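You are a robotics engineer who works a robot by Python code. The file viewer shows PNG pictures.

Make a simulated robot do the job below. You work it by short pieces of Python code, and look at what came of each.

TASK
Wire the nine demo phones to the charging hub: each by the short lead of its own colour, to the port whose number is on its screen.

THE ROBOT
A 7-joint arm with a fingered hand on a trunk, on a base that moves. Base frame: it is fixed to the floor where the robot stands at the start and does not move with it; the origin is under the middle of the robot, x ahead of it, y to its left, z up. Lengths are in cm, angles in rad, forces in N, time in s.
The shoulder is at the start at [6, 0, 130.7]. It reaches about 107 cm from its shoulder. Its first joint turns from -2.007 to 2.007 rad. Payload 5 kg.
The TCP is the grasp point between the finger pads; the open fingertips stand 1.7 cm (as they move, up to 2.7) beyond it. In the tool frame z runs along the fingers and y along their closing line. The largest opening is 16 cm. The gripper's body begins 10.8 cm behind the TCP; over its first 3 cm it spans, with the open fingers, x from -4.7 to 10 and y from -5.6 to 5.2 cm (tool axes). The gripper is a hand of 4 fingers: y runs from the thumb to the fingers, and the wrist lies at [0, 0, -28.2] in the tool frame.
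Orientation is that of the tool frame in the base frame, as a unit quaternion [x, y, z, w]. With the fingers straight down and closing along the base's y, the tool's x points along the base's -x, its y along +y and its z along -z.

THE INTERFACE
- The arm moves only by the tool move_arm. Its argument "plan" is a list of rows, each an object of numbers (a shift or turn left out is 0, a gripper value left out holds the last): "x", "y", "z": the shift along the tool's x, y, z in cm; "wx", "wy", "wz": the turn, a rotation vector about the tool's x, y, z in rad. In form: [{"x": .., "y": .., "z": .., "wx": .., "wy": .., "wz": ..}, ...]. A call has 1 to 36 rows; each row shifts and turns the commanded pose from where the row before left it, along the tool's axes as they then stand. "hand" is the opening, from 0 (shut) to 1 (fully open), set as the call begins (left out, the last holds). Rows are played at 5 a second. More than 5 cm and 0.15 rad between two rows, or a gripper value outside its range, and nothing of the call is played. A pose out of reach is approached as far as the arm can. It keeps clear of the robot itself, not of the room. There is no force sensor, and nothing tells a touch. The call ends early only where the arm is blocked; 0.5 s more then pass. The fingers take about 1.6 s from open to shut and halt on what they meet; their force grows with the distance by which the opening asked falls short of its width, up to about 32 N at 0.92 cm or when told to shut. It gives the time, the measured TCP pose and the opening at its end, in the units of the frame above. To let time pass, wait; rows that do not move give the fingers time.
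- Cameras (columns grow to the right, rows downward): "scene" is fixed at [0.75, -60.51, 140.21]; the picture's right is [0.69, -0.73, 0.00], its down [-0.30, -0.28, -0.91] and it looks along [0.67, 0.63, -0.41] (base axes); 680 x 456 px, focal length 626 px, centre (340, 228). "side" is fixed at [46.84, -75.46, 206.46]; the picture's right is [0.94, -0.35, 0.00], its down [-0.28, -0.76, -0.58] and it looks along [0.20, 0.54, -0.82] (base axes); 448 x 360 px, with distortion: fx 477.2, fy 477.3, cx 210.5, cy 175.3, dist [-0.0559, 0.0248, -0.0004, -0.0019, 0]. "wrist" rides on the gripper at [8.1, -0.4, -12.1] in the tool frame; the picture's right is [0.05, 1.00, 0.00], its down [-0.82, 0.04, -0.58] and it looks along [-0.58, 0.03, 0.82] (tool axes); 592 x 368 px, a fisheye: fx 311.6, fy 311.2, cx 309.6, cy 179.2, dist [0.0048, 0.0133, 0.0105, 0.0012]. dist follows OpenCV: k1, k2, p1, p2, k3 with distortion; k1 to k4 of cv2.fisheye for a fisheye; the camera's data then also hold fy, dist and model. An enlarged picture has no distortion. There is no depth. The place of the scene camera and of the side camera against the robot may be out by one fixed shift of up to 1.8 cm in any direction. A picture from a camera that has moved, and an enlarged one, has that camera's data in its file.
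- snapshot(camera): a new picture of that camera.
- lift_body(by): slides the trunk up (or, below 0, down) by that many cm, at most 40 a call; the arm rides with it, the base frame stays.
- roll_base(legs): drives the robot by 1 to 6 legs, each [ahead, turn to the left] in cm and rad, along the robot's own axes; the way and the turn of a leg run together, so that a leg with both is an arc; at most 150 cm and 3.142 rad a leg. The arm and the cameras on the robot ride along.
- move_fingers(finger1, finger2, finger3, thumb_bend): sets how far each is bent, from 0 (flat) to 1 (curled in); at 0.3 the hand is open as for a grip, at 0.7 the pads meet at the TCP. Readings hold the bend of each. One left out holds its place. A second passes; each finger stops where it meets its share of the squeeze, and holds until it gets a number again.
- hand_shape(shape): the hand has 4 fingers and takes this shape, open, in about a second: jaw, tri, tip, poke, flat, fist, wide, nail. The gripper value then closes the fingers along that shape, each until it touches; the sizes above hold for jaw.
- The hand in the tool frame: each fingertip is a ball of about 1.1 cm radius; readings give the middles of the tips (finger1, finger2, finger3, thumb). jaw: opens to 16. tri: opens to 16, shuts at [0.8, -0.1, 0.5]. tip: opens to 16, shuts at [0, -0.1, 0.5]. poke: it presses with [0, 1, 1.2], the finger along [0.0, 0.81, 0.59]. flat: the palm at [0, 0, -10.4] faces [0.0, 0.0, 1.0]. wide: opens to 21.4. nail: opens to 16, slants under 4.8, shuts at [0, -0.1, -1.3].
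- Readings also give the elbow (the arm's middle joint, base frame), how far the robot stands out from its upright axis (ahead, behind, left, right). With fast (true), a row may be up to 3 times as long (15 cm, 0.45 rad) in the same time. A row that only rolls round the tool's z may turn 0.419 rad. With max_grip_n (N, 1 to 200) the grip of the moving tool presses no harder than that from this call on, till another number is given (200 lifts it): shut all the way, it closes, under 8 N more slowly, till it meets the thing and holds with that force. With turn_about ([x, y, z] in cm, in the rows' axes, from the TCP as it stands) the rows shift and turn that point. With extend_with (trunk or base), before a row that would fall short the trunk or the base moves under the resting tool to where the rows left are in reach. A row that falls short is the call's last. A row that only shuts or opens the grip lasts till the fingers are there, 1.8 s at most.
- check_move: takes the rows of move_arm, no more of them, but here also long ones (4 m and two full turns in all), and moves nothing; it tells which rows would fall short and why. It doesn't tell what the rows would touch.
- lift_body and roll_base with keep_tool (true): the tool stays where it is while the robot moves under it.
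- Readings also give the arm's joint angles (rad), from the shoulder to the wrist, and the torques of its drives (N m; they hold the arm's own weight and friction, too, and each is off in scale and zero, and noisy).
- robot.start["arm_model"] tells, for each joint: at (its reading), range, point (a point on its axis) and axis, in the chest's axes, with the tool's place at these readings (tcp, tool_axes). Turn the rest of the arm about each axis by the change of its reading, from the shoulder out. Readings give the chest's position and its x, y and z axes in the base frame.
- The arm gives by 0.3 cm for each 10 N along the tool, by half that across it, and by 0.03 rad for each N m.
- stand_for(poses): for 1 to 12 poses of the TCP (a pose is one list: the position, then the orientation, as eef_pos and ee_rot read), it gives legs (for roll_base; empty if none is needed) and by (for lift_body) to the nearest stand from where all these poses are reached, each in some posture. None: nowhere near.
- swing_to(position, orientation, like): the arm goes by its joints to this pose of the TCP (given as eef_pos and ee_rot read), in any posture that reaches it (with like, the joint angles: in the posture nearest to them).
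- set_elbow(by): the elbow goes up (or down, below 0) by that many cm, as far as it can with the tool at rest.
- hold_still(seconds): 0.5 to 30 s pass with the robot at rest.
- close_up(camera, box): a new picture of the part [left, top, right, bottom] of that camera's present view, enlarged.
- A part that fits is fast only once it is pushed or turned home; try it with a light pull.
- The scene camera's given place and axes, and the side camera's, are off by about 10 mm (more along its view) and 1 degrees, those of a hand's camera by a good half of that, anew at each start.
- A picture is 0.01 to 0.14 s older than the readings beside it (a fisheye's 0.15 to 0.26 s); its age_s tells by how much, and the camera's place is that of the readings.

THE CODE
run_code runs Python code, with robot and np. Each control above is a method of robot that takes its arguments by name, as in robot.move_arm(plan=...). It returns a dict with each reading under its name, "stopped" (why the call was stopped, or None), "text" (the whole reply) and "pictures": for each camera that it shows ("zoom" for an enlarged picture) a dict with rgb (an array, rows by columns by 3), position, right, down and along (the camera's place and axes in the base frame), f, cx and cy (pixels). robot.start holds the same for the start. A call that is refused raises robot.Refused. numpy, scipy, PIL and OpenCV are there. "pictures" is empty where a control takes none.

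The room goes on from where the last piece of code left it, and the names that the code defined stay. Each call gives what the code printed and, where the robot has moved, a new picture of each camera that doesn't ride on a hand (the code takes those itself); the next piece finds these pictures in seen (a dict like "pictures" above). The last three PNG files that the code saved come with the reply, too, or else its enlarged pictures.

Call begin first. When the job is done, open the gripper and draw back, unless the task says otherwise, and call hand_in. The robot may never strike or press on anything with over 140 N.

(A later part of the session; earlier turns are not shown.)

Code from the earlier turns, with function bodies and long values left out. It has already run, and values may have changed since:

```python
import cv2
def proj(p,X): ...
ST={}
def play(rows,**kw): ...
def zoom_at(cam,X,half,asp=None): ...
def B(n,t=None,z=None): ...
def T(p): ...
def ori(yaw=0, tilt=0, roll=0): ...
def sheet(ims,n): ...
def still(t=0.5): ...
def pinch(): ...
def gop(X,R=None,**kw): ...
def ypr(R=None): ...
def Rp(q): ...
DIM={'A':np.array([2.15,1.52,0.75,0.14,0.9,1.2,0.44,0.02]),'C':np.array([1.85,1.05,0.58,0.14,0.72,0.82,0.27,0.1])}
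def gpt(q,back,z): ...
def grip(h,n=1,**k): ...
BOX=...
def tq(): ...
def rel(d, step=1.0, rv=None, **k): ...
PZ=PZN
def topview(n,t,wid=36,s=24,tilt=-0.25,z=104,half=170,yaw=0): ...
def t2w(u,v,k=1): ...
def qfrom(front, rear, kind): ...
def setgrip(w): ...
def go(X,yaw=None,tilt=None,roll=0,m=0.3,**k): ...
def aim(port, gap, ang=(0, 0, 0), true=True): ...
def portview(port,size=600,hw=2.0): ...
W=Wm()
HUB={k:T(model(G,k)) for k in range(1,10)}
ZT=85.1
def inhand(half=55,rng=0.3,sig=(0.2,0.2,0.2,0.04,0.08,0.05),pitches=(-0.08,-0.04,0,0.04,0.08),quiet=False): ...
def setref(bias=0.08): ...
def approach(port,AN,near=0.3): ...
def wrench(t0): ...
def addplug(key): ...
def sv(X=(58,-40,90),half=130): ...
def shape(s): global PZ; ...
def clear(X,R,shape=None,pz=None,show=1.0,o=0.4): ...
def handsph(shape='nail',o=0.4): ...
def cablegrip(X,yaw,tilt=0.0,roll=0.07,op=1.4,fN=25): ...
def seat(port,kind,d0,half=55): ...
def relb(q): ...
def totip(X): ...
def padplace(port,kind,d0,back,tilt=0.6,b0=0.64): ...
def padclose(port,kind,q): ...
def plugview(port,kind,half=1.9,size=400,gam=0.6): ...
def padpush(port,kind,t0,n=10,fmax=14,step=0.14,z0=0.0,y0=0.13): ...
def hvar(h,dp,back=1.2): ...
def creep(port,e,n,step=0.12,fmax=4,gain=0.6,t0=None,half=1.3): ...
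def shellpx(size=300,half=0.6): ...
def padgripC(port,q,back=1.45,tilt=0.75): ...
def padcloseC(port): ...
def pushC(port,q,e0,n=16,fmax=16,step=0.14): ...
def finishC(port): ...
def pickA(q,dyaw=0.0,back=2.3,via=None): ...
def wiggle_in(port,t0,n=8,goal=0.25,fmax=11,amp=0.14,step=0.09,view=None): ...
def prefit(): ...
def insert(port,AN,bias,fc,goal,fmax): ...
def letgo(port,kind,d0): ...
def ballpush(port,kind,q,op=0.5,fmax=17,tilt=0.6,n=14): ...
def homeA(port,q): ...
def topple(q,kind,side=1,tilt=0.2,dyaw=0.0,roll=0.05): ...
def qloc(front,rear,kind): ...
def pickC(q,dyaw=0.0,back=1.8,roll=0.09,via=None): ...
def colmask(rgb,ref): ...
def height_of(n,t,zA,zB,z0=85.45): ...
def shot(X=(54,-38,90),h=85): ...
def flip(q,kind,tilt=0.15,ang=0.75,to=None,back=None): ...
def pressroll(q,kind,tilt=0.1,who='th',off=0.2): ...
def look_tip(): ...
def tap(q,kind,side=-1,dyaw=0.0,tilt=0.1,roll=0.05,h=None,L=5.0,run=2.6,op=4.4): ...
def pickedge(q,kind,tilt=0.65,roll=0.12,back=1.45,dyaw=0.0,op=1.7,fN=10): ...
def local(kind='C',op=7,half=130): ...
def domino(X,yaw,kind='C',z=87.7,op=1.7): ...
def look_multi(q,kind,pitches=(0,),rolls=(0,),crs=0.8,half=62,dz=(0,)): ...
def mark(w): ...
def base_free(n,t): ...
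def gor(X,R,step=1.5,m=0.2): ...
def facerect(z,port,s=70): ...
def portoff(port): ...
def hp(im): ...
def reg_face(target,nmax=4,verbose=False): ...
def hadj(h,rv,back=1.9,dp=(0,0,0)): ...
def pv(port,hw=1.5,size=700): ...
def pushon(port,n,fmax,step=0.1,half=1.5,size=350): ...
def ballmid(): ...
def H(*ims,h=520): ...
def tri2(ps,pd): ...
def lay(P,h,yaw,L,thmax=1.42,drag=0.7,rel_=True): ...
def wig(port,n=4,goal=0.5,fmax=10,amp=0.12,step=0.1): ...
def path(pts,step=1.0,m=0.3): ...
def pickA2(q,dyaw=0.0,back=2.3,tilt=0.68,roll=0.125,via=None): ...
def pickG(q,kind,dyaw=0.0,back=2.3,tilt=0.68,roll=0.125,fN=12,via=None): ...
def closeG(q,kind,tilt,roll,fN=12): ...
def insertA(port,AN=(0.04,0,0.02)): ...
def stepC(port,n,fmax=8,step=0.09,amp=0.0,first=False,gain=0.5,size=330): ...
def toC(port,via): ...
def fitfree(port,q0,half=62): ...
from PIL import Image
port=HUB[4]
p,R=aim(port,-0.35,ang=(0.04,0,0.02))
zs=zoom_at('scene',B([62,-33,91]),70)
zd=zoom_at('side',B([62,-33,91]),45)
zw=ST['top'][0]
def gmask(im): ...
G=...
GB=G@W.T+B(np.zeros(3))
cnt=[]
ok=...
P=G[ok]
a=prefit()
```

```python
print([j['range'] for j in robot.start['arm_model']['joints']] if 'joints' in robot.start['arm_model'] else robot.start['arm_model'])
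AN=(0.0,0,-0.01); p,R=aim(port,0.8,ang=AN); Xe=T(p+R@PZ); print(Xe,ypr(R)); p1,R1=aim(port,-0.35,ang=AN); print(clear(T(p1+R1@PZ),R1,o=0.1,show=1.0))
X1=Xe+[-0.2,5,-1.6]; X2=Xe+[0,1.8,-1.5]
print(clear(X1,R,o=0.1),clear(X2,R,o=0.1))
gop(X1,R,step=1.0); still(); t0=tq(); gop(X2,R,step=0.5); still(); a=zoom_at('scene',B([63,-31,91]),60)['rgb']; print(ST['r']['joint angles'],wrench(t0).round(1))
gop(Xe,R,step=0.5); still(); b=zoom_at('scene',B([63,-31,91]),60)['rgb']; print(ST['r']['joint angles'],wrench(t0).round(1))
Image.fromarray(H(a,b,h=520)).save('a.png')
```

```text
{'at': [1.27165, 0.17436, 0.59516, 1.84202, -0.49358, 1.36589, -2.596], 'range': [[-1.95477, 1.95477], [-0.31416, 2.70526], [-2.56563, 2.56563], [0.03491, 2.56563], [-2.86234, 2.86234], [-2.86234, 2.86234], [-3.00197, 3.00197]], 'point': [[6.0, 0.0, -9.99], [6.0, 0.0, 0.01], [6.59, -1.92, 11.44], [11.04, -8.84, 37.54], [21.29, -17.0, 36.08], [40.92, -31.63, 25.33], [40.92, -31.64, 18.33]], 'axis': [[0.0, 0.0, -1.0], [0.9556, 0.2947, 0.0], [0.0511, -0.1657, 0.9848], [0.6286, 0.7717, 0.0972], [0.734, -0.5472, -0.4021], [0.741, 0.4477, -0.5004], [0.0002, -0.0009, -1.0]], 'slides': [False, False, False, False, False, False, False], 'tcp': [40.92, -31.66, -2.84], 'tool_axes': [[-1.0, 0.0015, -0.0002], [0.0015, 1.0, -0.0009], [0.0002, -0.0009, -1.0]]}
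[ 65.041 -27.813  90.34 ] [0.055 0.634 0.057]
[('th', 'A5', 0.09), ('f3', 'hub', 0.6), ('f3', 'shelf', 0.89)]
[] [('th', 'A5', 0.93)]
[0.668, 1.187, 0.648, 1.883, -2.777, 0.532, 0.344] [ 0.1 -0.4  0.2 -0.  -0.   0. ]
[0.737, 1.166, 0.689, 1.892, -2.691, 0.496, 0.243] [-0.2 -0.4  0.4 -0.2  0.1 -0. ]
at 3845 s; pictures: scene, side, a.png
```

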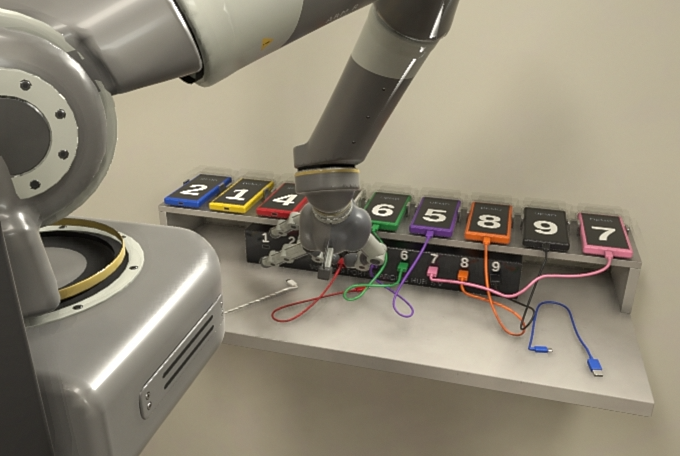

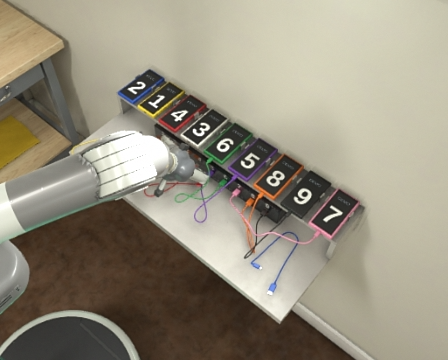

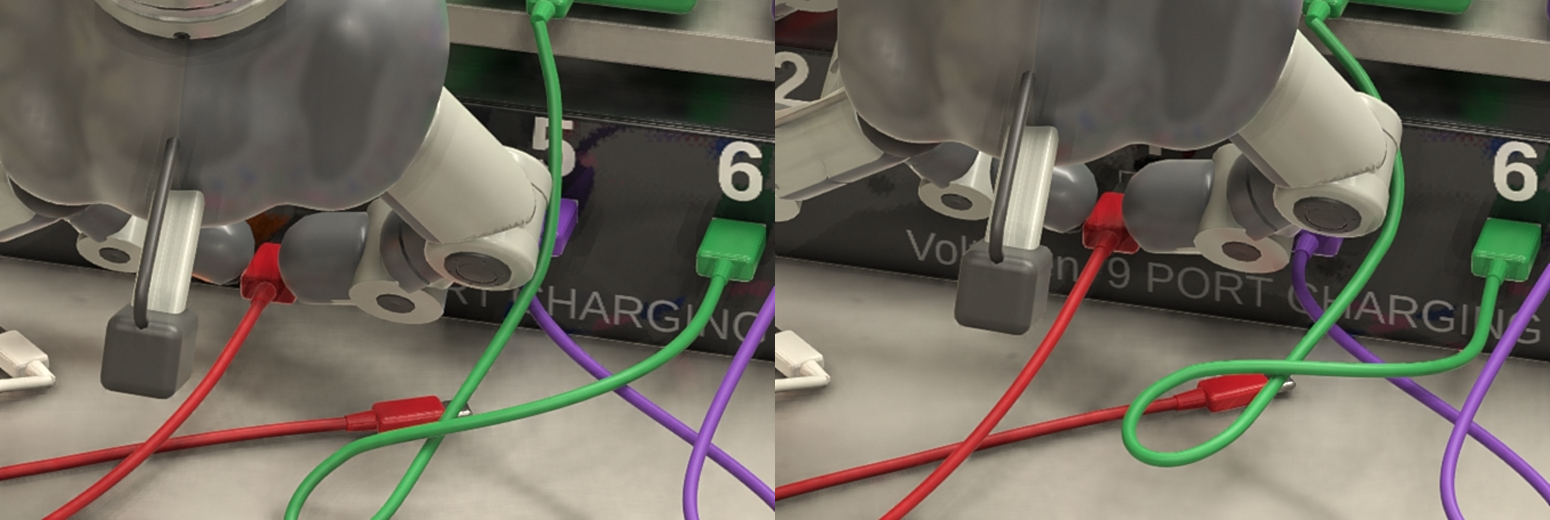

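```python
q_,o=inhand(); setref(0.0); AN=(0.01,0,0.0)
e=approach(port,AN,near=0.35); b=portview(port,size=500,hw=1.7)
Image.fromarray(H(o['im'],b,h=500)).save('a.png')
```

```text
in hand: tilt 0.633 yaw -0.058 roll -0.065 pos [-1.076 -0.28   1.277] fit 64 58 0.0039 balls [-2.38  1.49  1.4 ] [-2.26 -1.68  1.33]
tip [-0.83 -0.07  0.18] ang [-0. -0. -0.] | out 1.83 tilt 0.633 fit 0/0 reg 4 0.008
hand [0.069 0.636 0.065] [('th', 'A5', 0.5)]
tip [-0.71 -0.05  0.01] ang [ 0.01  0.01 -0.  ] | out 1.83 tilt 0.633 fit 0/0 reg 4 0.009
tip [-0.39 -0.06 -0.01] ang [ 0.02  0.01 -0.  ] | out 1.83 tilt 0.633 fit 0/0 reg 4 0.007
at 3847 s; pictures: scene, side, a.png
```

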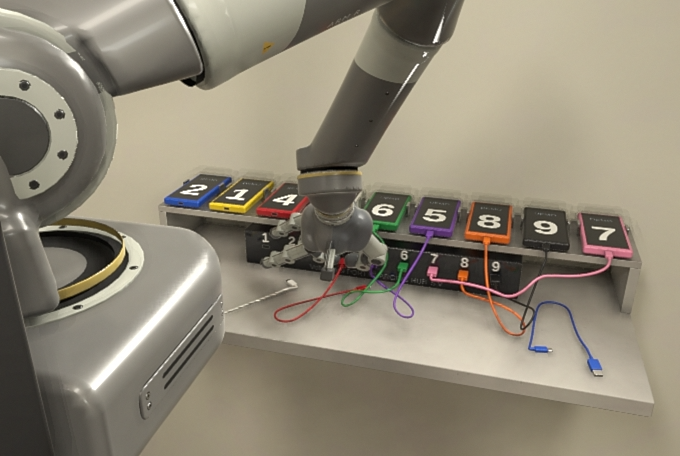

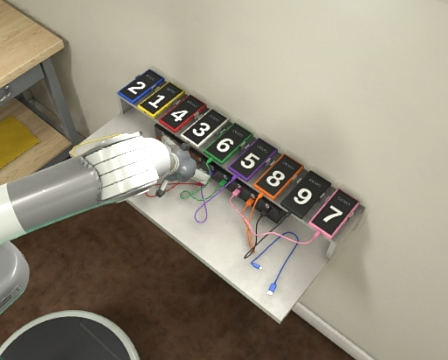

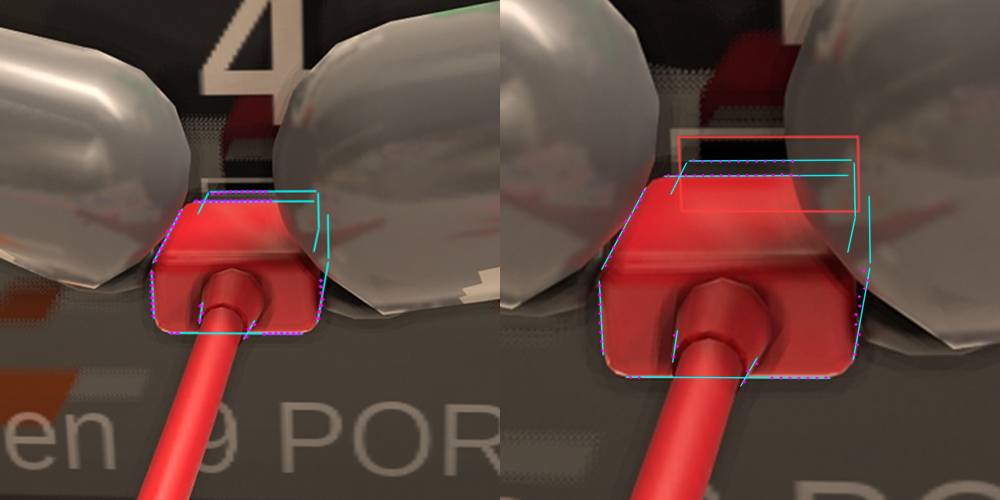

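```python
e,ims=creep(port,e,8,step=0.12,fmax=5,half=1.5); 
a=zoom_at('scene',B([66,-31,90]),40)['rgb']
Image.fromarray(sheet(ims,4)).save('a.png'); Image.fromarray(a).save('b.png')
```

```text
F [ 0.7  0.5 -1. ] Mz -0.02 tip [-0.3  -0.03 -0.02] reg 4 0.007
F [ 2.2  0.9 -2. ] Mz -0.10 tip [-0.24  0.09 -0.04] reg 4 0.008
F [ 0.2  0.5 -0.2] Mz -0.04 tip [-0.09  0.02  0.04] reg 4 0.010
F [-0.5  0.3 -0.4] Mz -0.05 tip [-0.01  0.04  0.02] reg 4 0.010
F [-1.9  0.8  0.1] Mz -0.02 tip [ 0.08 -0.01  0.02] reg 4 0.012
F [-3.3  0.3 -0.7] Mz -0.04 tip [ 0.18 -0.    0.02] reg 4 0.009
F [-4.3 -0.1 -1. ] Mz -0.04 tip [0.25 0.02 0.03] reg 4 0.009
F [-5.9  0.2 -0.4] Mz -0.02 tip [ 0.31 -0.01  0.03] reg 4 0.010
at 3855 s; pictures: scene, side, a.png, b.png
```

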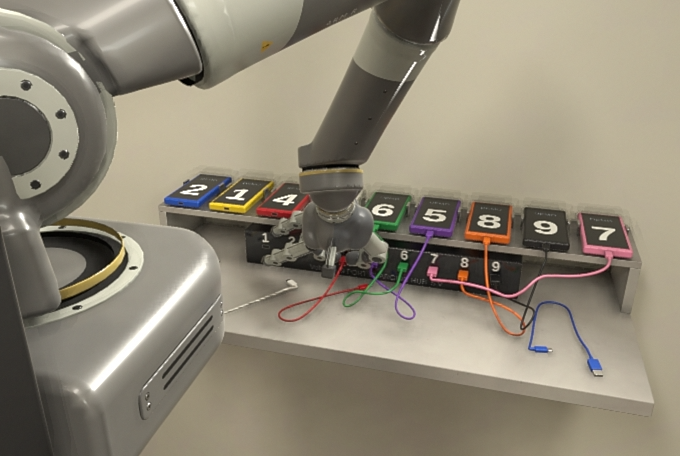

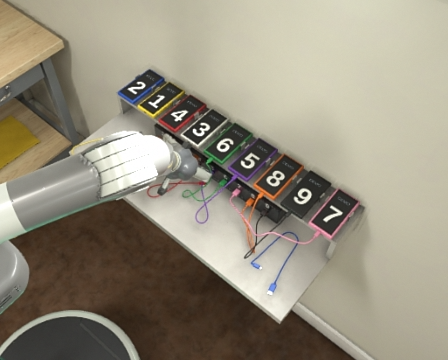

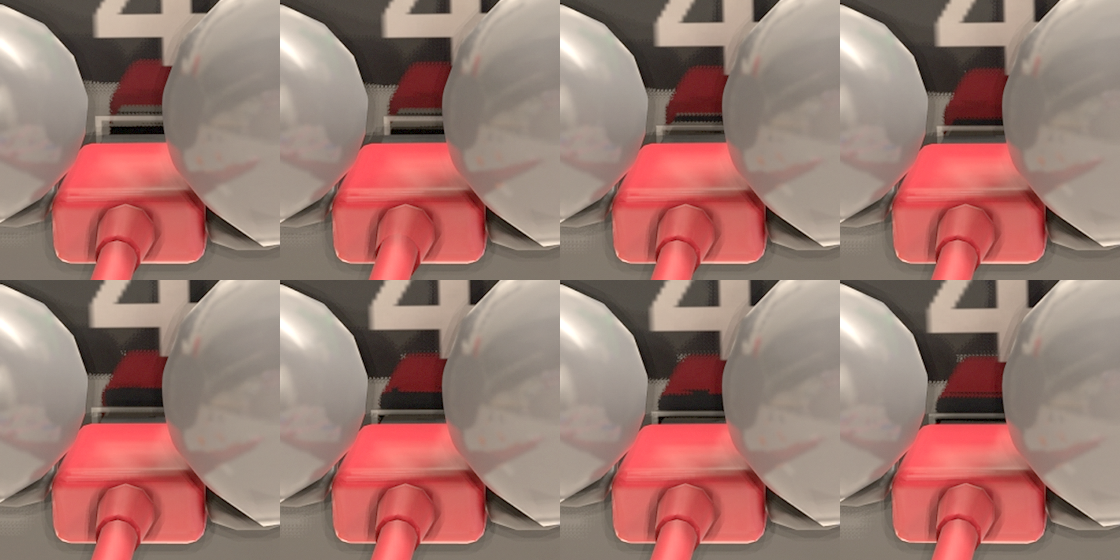

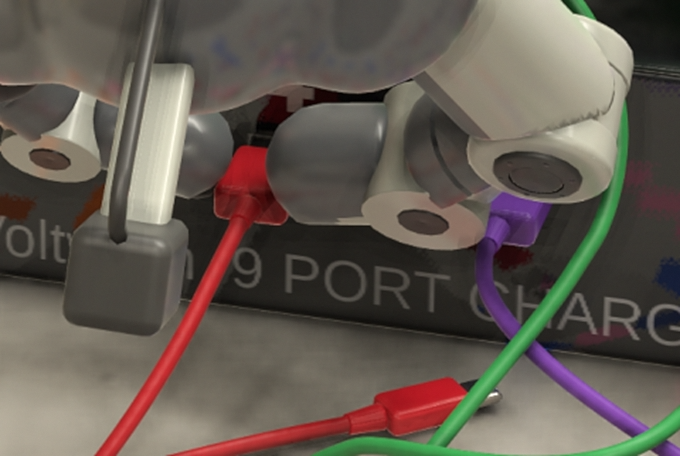

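```python
ims=wig(port,4,0.45,9.5); q,o=seat(port,'A',0.35); print(relb(q))
Image.fromarray(sheet(ims+[cv2.resize(o['im'],(280,280))],5)).save('a.png')
```

```text
[-7.4 -2.2 -0.3] Mz 0.04 [0.34 0.02 0.04]
[-8.1  0.3 -0.5] Mz -0.11 [0.42 0.01 0.05]
[-5.  -1.6  0.1] Mz -0.13 [ 0.61 -0.02  0.01]
gap to face 0.47 (in 0.43) ang [0.01 0.01 0.01] fit 46/51
[array([-2.19,  1.48,  1.39]), array([-2.06, -1.68,  1.36])]
at 3859 s; pictures: scene, side, a.png
```

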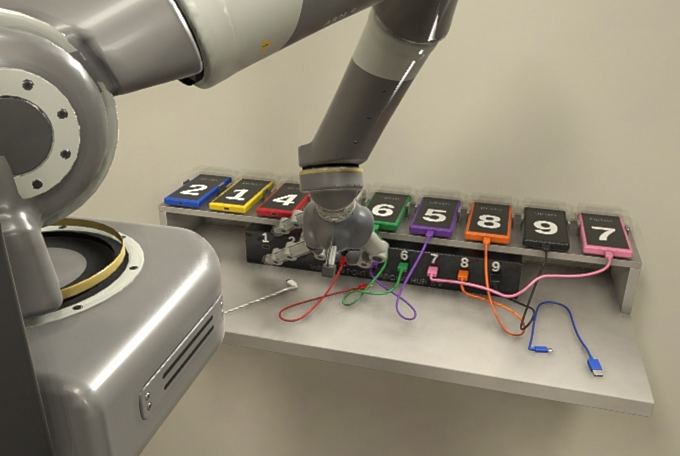

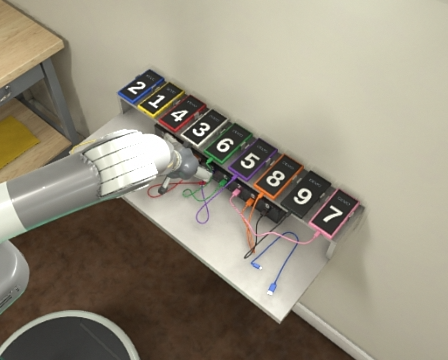

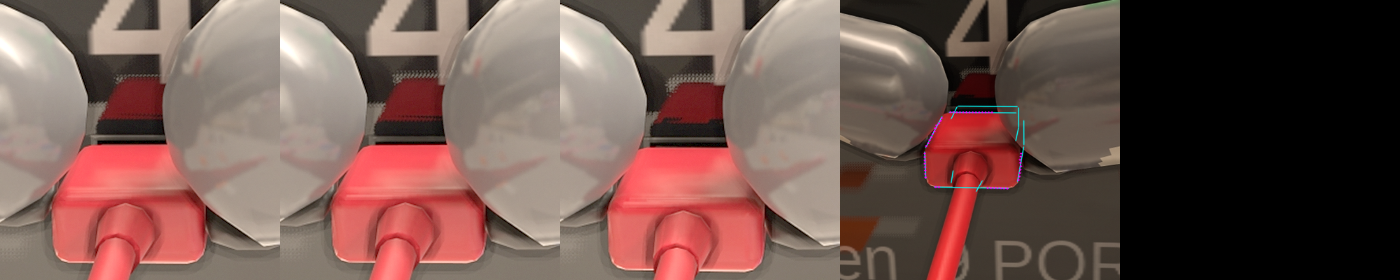

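```python
q,o=letgo(port,'A',0.43)
rel([-2.0,3.5,0.5],1); still()
R=ori(0.03,0.6,0.04); X=q[:3]-DIM['A'][0]*Rp(q)[:,0]+[-1.35,0,0]; print(X,PZ,DIM['A'])
for nm,s in handsph('tip',0.1).items():
    s=np.array(s); c=T(B(X)-R@np.array([0,-0.1,0.5])+s[:,:3]@R.T)
    if nm in('th',): print(nm,np.c_[c,s[:,3]].round(1))
Image.fromarray(H(o['im'],zoom_at('scene',B([62,-28,90]),70)['rgb'],h=500)).save('a.png')
```

```text
unloaded [-0.9  0.2 -1.1 -0.  -0.4 -0.1]
gap to face 0.52 (in 0.38) ang [ 0.02 -0.    0.01] fit 62/62
[ 65.208 -27.821  88.932] [ 0.   -0.1  -1.28] [2.15 1.52 0.75 0.14 0.9  1.2  0.44 0.02]
th [[ 65.2 -29.4  89.    1.3]
 [ 64.9 -29.7  89.3   1.3]
 [ 64.7 -30.1  89.7   1.3]
 [ 64.4 -30.4  90.1   1.3]
 [ 64.1 -30.8  90.5   1.4]
 [ 63.7 -31.5  91.2   1.4]
 [ 63.2 -32.3  91.8   1.5]
 [ 62.8 -33.   92.5   1.6]
 [ 62.3 -33.8  93.2   1.7]
 [ 61.6 -33.5  94.3   1.6]
 [ 60.8 -33.2  95.3   1.6]
 [ 60.1 -32.9  96.4   1.6]
 [ 59.4 -32.5  97.5   1.5]]
at 3867 s; pictures: scene, side, a.png
```

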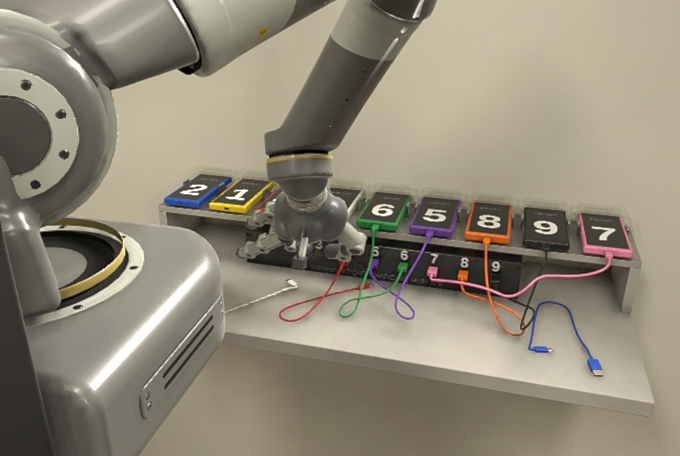

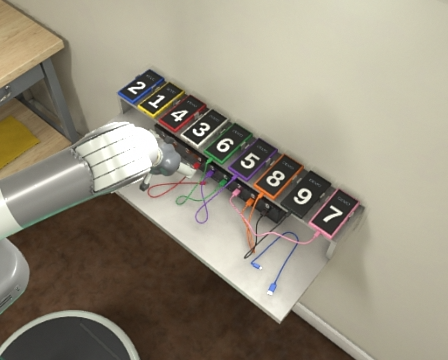

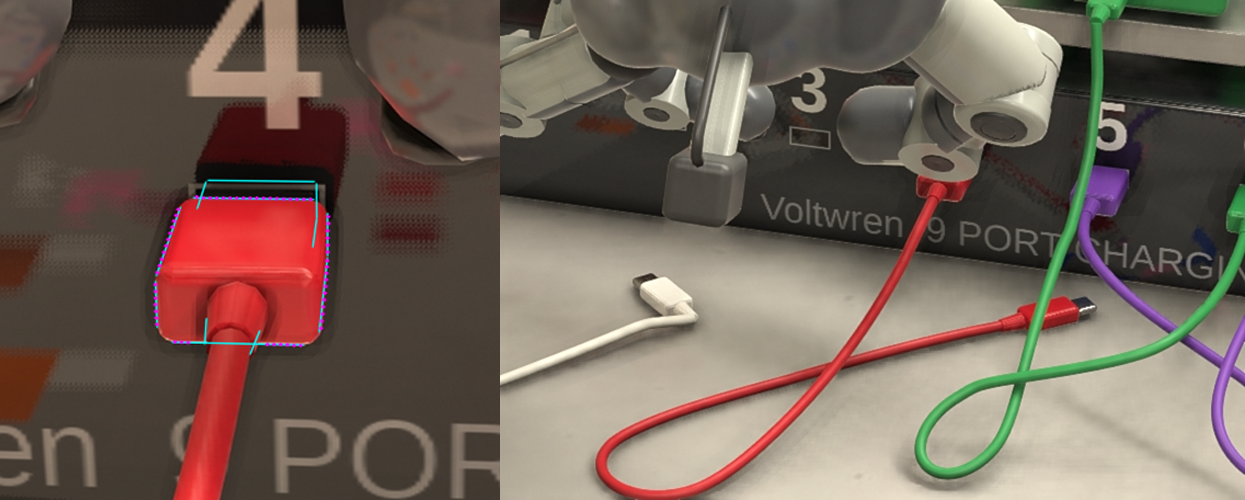

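```python
im=homeA(port,q); Image.fromarray(im).save('a.png'); print(ST['r']['joint angles'])
```

```text
tip 15.99 [0.0, 0.3, 0.02, 0.3] [[2.89, 12.43, -1.48], [-0.05, 9.07, 0.56], [-2.99, 12.56, -1.5], [-0.03, -9.19, 0.38]]
gap to face 0.51 (in 0.39) ang [ 0.03 -0.    0.02] fit 52/52
[] []
tip 0.65 [0.17, 0.71, 0.18, 0.68] [[3.01, 10.6, -0.03], [0.03, 0.86, 0.41], [-3.01, 10.35, 0.18], [0.11, -1.53, 0.23]]
start [-4.03 -0.13  0.04]
F [-0.8  0.2  1.5] [-3.84 -0.05  0.07] 0.006
F [-2.9 -0.4  1.7] [-3.71 -0.1  -0.04] 0.011
F [-4.5 -0.1  0.7] [-3.65 -0.08 -0.02] 0.008
F [-6.6 -0.2  0.7] [-3.61 -0.09  0.02] 0.010
F [-9.4  0.   0.3] [-3.52 -0.14 -0.04] 0.008
F [-11.8  -0.7  -1.3] [-3.41 -0.07 -0.03] 0.007
F [-8.1  0.4  0.3] [-3.08 -0.08 -0.01] 0.009
F [-10.1  -1.7   0.8] [-3.04 -0.    0.03] 0.004
F [-14.2  -0.9  -0.1] [-2.97  0.01 -0.03] 0.008
F [-15.7  -1.4  -0.4] [-2.98  0.02 -0.01] 0.004
F [-20.7  -2.3  -1. ] [-2.91  0.03 -0.05] 0.009
gap to face 0.04 (in 0.86) ang [-0.01  0.    0.01] fit 65/65
[-0.312, 0.934, -0.525, 1.698, -2.154, -0.665, 1.086]
at 3903 s; pictures: scene, side, a.png
```

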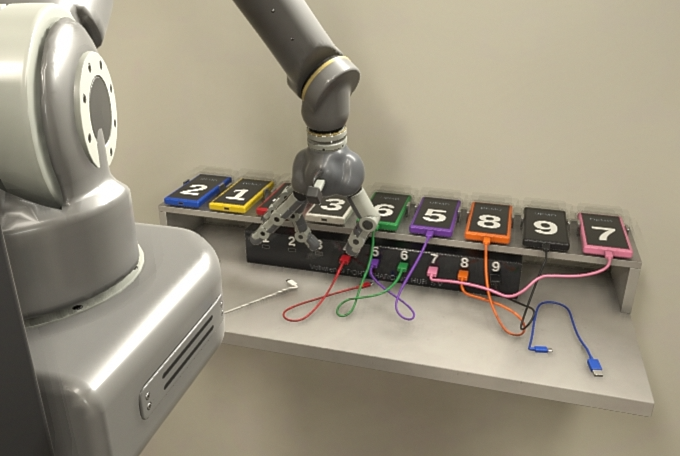

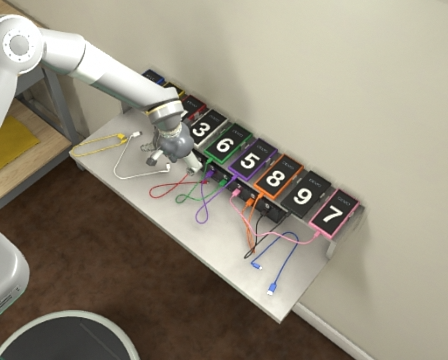

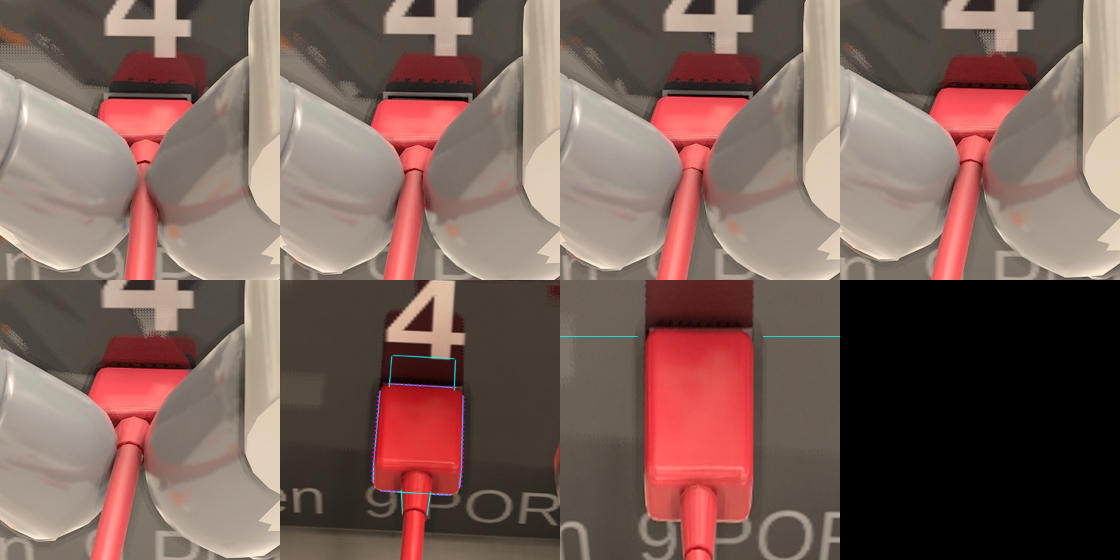

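```python
addplug(4); go([56,-22,104],0,0.0,0,step=2.5); shape('nail'); setgrip(14); im=topview(52,-21,40,28,z=106,half=190); ST['yaw']=0
Image.fromarray(im).save('a.png'); TP1=ST['top']
im=topview(52,-4,32,28,z=106,half=190); Image.fromarray(im).save('b.png'); print(ST['r']['joint angles'])
```

```text
nail 15.96 [0.02, 0.3, 0.02, 0.3] [[3.05, 12.3, -1.27], [-0.09, 9.0, 0.66], [-3.01, 12.46, -1.51], [0.08, -9.28, 0.33]]
[-0.707, 0.85, -0.576, 1.555, -2.218, -1.363, 1.93]
at 3914 s; pictures: scene, side, a.png, b.png
```

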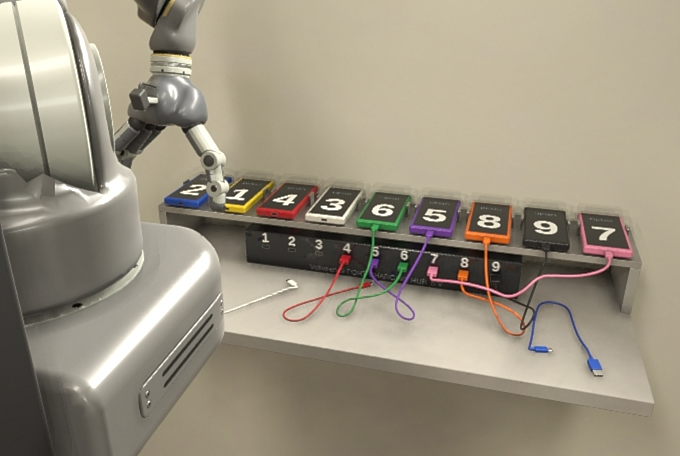

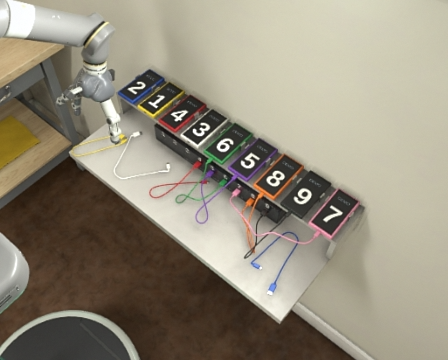

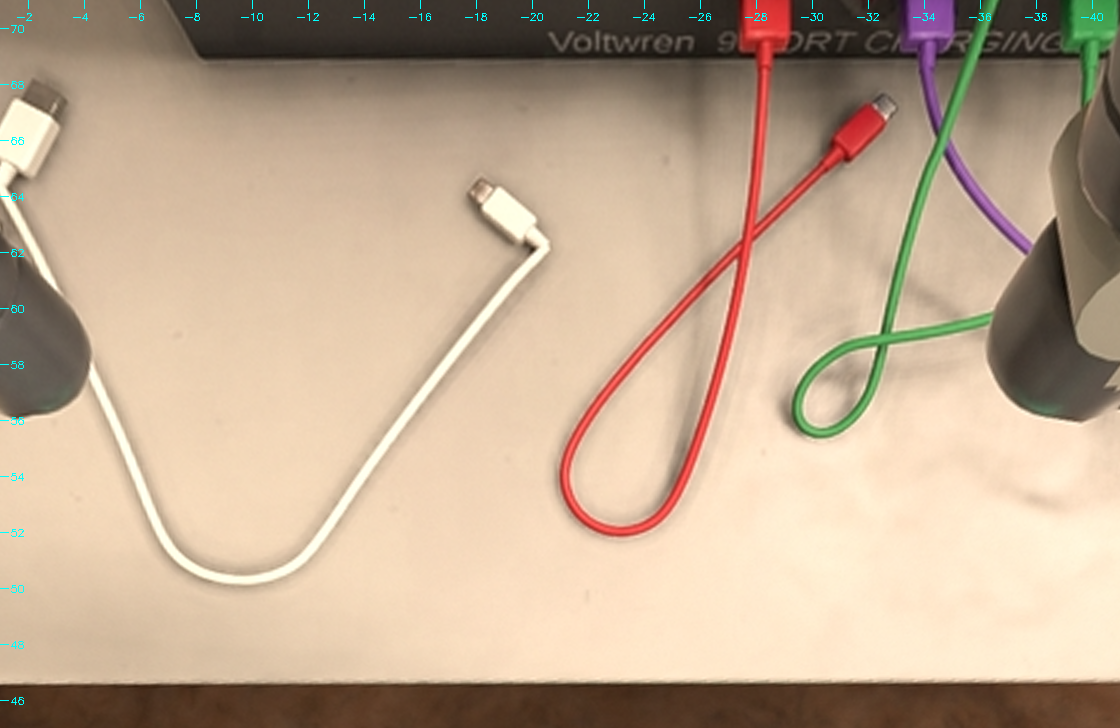

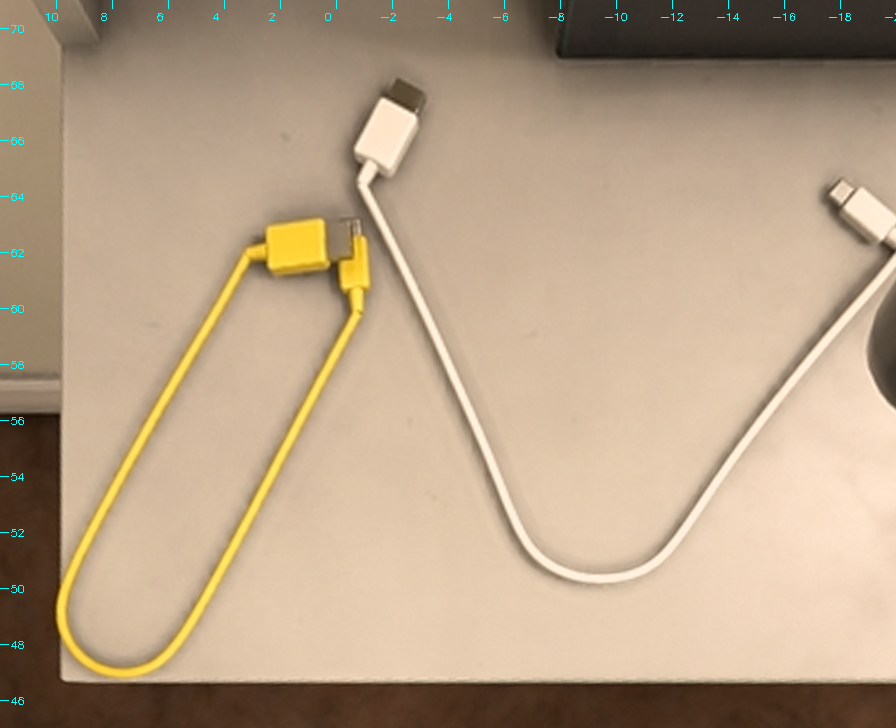

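```python
q=qfrom((410,82),(373,171),'A'); print(q)
for dy in (0,0.15,0.3,0.4):
    for tl in (0.68,0.6):
        R=ori(q[3]+dy,tl,0.135); print(dy,tl,clear(gpt(q,2.2,ZT+1.45),R,show=0.8,o=0.4), clear(gpt(q,2.2,ZT+3.2),R,show=0.8,o=0.1))
print({k:(np.round(v[0],1),np.round(v[1],1)) for k,v in BOX.items() if k[0] not in 'AC'})
Image.fromarray(sv((62,0,87),50)).save('a.png')
```

```text
[67.059 -2.222 85.475 -0.394 -0.03   0.   ]
0 0.68 [('f2', 'table', 0.55), ('th', 'table', -0.05), ('f3', 'shelf', -0.14), ('f3', 'sideL', -1.83)] [('f3', 'shelf', -1.32), ('f3', 'sideL', -1.83), ('f3', 'phones', -0.44)]
0 0.6 [('f2', 'table', 0.55), ('th', 'table', -0.04), ('f3', 'shelf', -0.24), ('f3', 'sideL', -1.8), ('f3', 'phones', 0.76)] [('f3', 'shelf', -1.41), ('f3', 'sideL', -1.8), ('f3', 'phones', -0.64)]
0.15 0.68 [('f2', 'table', 0.55), ('th', 'table', -0.05), ('f3', 'sideL', -0.98)] [('f3', 'shelf', -0.39), ('f3', 'sideL', -0.98), ('f3', 'phones', 0.42)]
0.15 0.6 [('f2', 'table', 0.55), ('th', 'table', -0.04), ('f3', 'shelf', 0.66), ('f3', 'sideL', -1.09)] [('f3', 'shelf', -0.51), ('f3', 'sideL', -1.09), ('f3', 'phones', 0.21)]
0.3 0.68 [('f2', 'table', 0.55), ('th', 'table', -0.05), ('f3', 'sideL', 0.53)] [('f3', 'sideL', 0.53)]
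0.3 0.6 [('f2', 'table', 0.55), ('th', 'table', -0.04), ('f3', 'sideL', 0.4)] [('f3', 'sideL', 0.4)]
0.4 0.68 [('f2', 'table', 0.55), ('th', 'table', -0.05)] []
0.4 0.6 [('f2', 'table', 0.55), ('th', 'table', -0.04)] []
{'hub': (array([ 69.2, -57.9,  80. ]), array([84. , -8. , 91.9])), 'shelf': (array([ 69.9, -75.9,  93.2]), array([84. ,  9.7, 94.4])), 'sideL': (array([69.9,  8.3, 80. ]), array([84. ,  9.7, 94. ])), 'sideR': (array([ 69.9, -75.9,  80. ]), array([ 84. , -74.3,  94. ])), 'phones': (array([ 69.2, -74.2,  95. ]), array([84. ,  8.4, 96.4])), 'clips': (array([ 73. , -74.9,  95. ]), array([84. ,  9.1, 97.3])), 'wall': (array([  83.5, -199.9,    0. ]), array([100. , 200.1, 300. ])), 'table': (array([ 47. , -75.7,  82. ]), array([84. ,  9.7, 85.1]))}
at 3914 s; pictures: a.png
```

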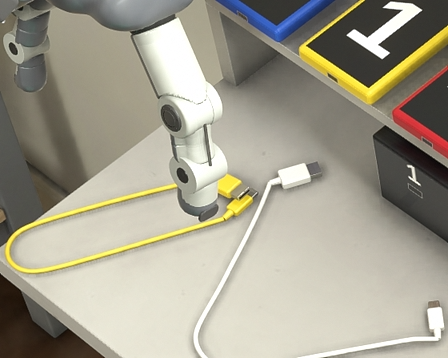

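```python
a=t2w(452,385); b=t2w(420,312); print(a,b); yw=np.arctan2(b[1]-a[1],b[0]-a[0]); print(yw)
setgrip(1.4); go([56,-5,99],yw,0,0.05,step=2.5)
im=cablegrip((a[0],a[1]),yw,0,0.09,fN=20)
X=pinch(); path([[X[0]-2.0,X[1]-1.0,X[2]-0.6],[X[0]-4.2,X[1]-3.0,X[2]-0.6]],0.6); still()
Image.fromarray(H(im,sv((58,-6,87),60),h=450)).save('a.png'); print(pinch())
```

```text
[57.25  -4.143] [59.857 -3.   ]
0.41312883227840064
[]
touch [57.197 -4.013 86.256] [ 0.105 -2.066  5.173]
nail 0.0 [0.16, 0.75, 0.17, 0.85] [[2.97, 10.81, -0.13], [0.0, 0.75, -1.06], [-3.01, 10.77, -0.18], [-0.01, -1.11, -1.34]]
[52.999 -7.172 87.226]
at 3937 s; pictures: scene, side, a.png
```

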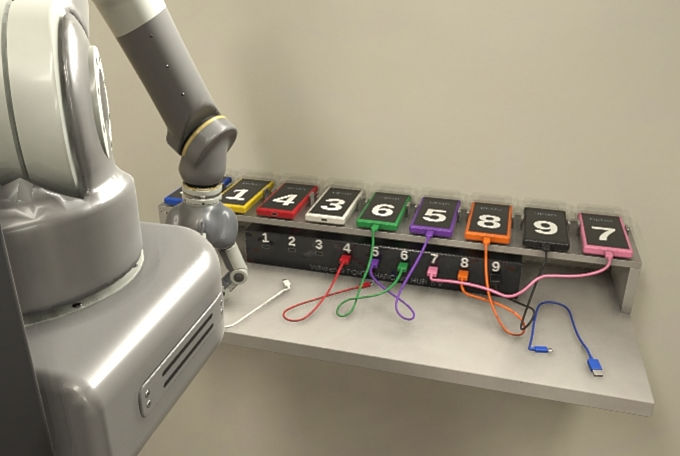

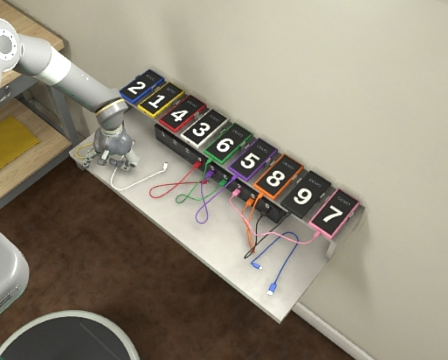

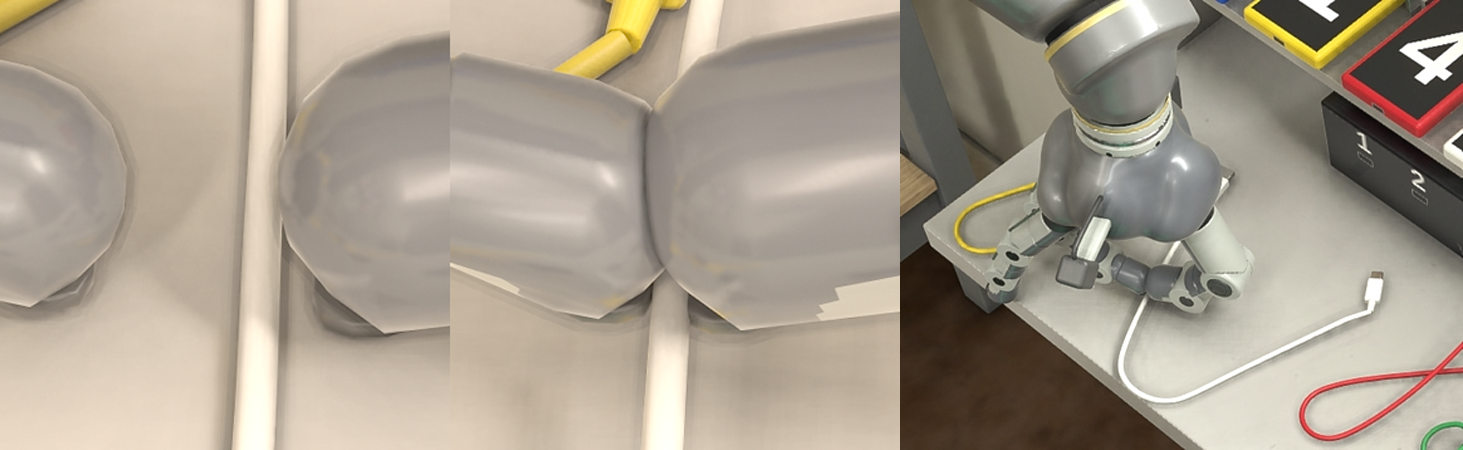

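```python
X=pinch(); path([[X[0],X[1],ZT+1.35]],0.5); still(); grip(1.6/16,max_grip_n=200); still(0.6); rel([0,0,3],1); rel([0,0,6],2.5)
go([52,-7,102],0,0,0,step=2.5); setgrip(14); im=topview(52,-8,36,28,z=106,half=190); ST['yaw']=0
Image.fromarray(im).save('a.png')
```

```text
Traceback (most recent call last):
  File "code361", line 1, in <module>
    X=pinch(); path([[X[0],X[1],ZT+1.35]],0.5); still(); grip(1.6/16,max_grip_n=200); still(0.6); rel([0,0,3],1); rel([0,0,6],2.5)
               ~~~~^^^^^^^^^^^^^^^^^^^^^^^^^^^
  File "code285", line 6, in path
    if c: raise RuntimeError(str((X,c)))
          ^^^^^^^^^^^^^^^^^^^^^^^^^^^^^^
RuntimeError: ([np.float64(52.99894007813018), np.float64(-7.172364482423309), 86.44999999999999], [('th', 'table', -0.03)])
at 3937 s; pictures: none, as the robot has not moved
```

```python
X=pinch(); path([[X[0],X[1],ZT+1.75]],0.5); still(); grip(1.6/16,max_grip_n=200); still(0.6); rel([0,0,3],1); rel([0,0,6],2.5)
go([52,-7,102],0,0,0,step=2.5); setgrip(14); im=topview(52,-8,36,28,z=106,half=190); ST['yaw']=0
Image.fromarray(im).save('a.png')
```

```text
at 3946 s; pictures: scene, side, a.png
```

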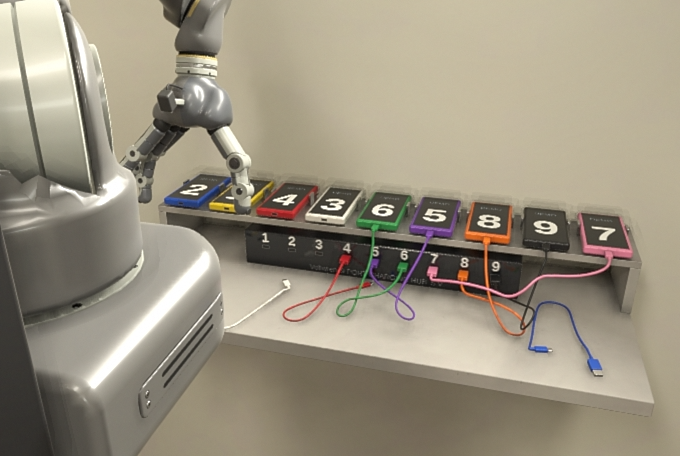

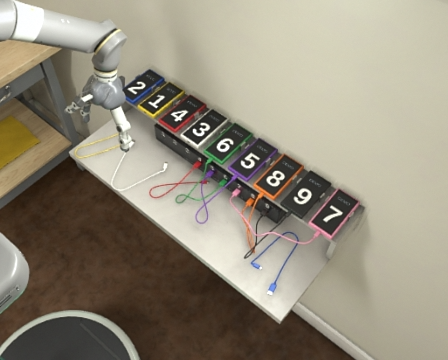

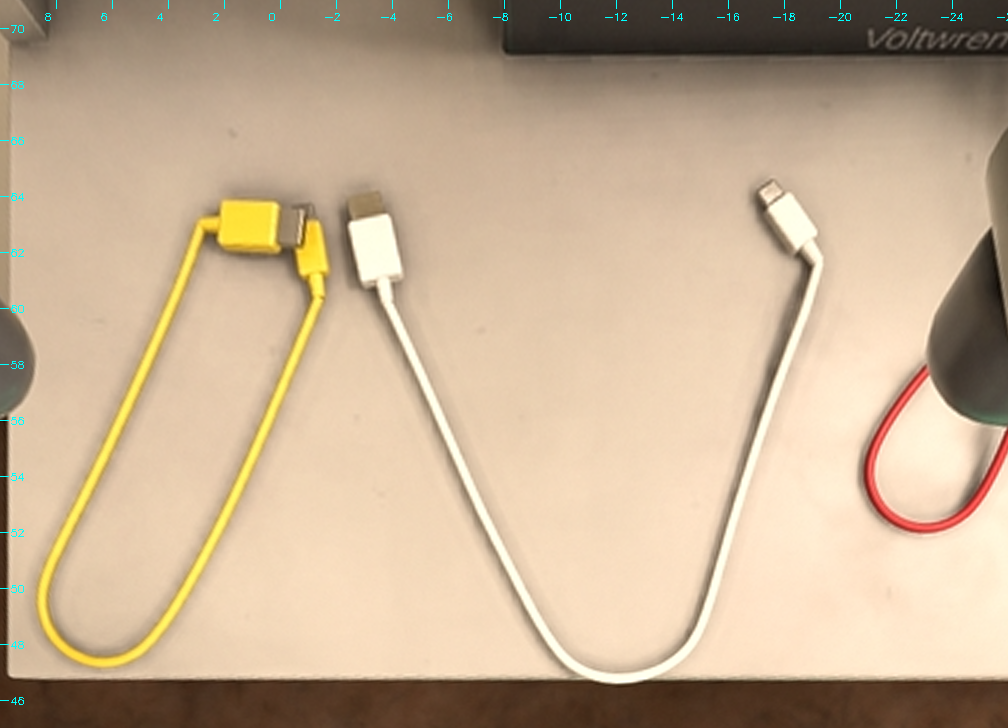

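```python
a=t2w(452,450); b=t2w(420,380); print(a,b); yw=np.arctan2(b[1]-a[1],b[0]-a[0]); print(yw)
setgrip(1.4); go([55,-6,99],yw,0,0.05,step=2.5)
im=cablegrip((a[0],a[1]),yw,0,0.07,fN=20)
X=pinch(); go([X[0]-0.6,X[1]-3.8,X[2]-0.4],yw-0.2,0,0.07,step=0.5,astep=0.03); go([X[0]-1.2,X[1]-3.8,ZT+1.75],yw-0.2,0,0.07,step=0.5); still()
grip(1.6/16,max_grip_n=200); still(0.6); rel([0,0,3],1); rel([0,0,6],2.5)
go([52,-7,102],0,0,0,step=2.5); setgrip(14); im=topview(52,-8,36,28,z=106,half=190); ST['yaw']=0
Image.fromarray(im).save('a.png')
```

```text
[54.929 -6.143] [57.429 -5.   ]
0.42877802744601623
[]
touch [54.877 -6.097 86.202] [-0.728 -0.411  5.53 ]
nail 0.0 [0.17, 0.75, 0.16, 0.86] [[3.0, 10.73, -0.09], [-0.05, 0.68, -1.15], [-3.01, 10.75, -0.11], [0.01, -1.08, -1.48]]
at 3980 s; pictures: scene, side, a.png
```

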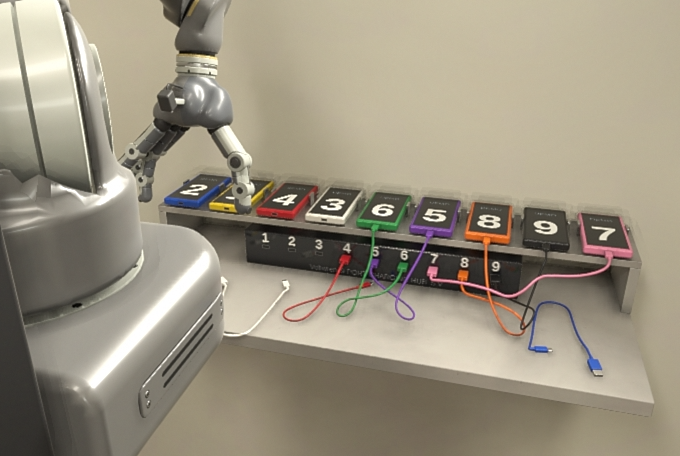

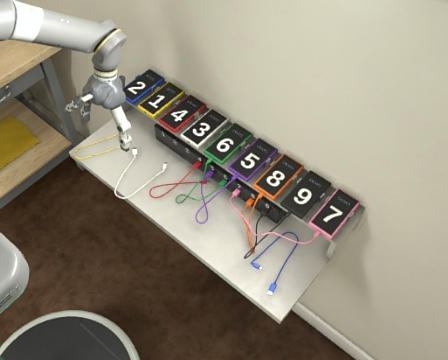

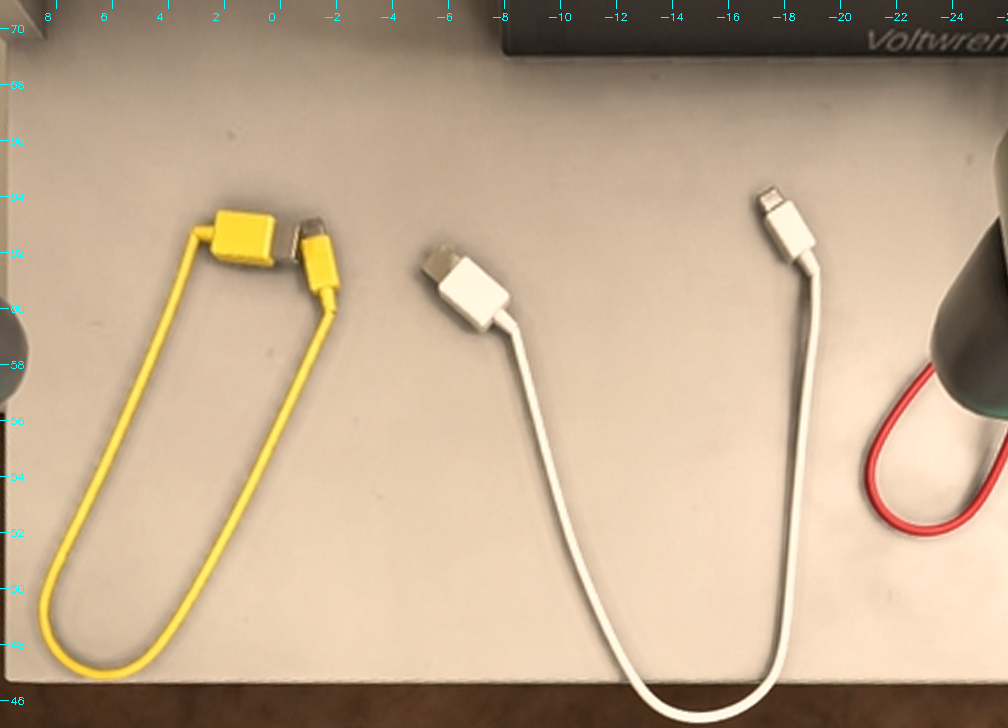

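```python
q=qfrom((432,257),(497,313),'A'); print(q)
q,ims=pickG(q,'A',0.0,2.2,0.68,0.135,via=[55,-9,99])
Image.fromarray(H(*ims,sv((58,-6,87),60),h=420)).save('a.png'); print(ST['r']['joint angles'])
```

```text
[61.229 -6.116 85.475  0.86  -0.03   0.   ]
plug [61.36 -6.36 85.38  0.85 -0.   -0.  ] fit 106/106 balls [-2.49  2.25  3.96] [-2.42 -2.45  3.79]
[('f1', 'table', 0.19)]
plug [61.29 -6.36 85.34  0.85 -0.   -0.  ] fit 75/77 balls [-2.31  2.34  2.15] [-2.36 -2.34  1.7 ]
plug [61.31 -6.42 85.33  0.85 -0.   -0.  ] fit 76/77 balls [-2.24  2.28  2.15] [-2.3 -2.4  1.7]
touch [59.878 -8.198 86.652] [ 1.14  -0.36   4.509]
plug [61.31 -6.25 85.29  0.85  0.   -0.  ] fit 55/55 balls [-2.28  2.12  1.45] [-2.31 -2.39  1.06]
err [0.   0.13 0.  ]
[0.319, 1.161, 0.372, 1.787, -1.306, -0.351, -1.051]
at 3998 s; pictures: scene, side, a.png
```

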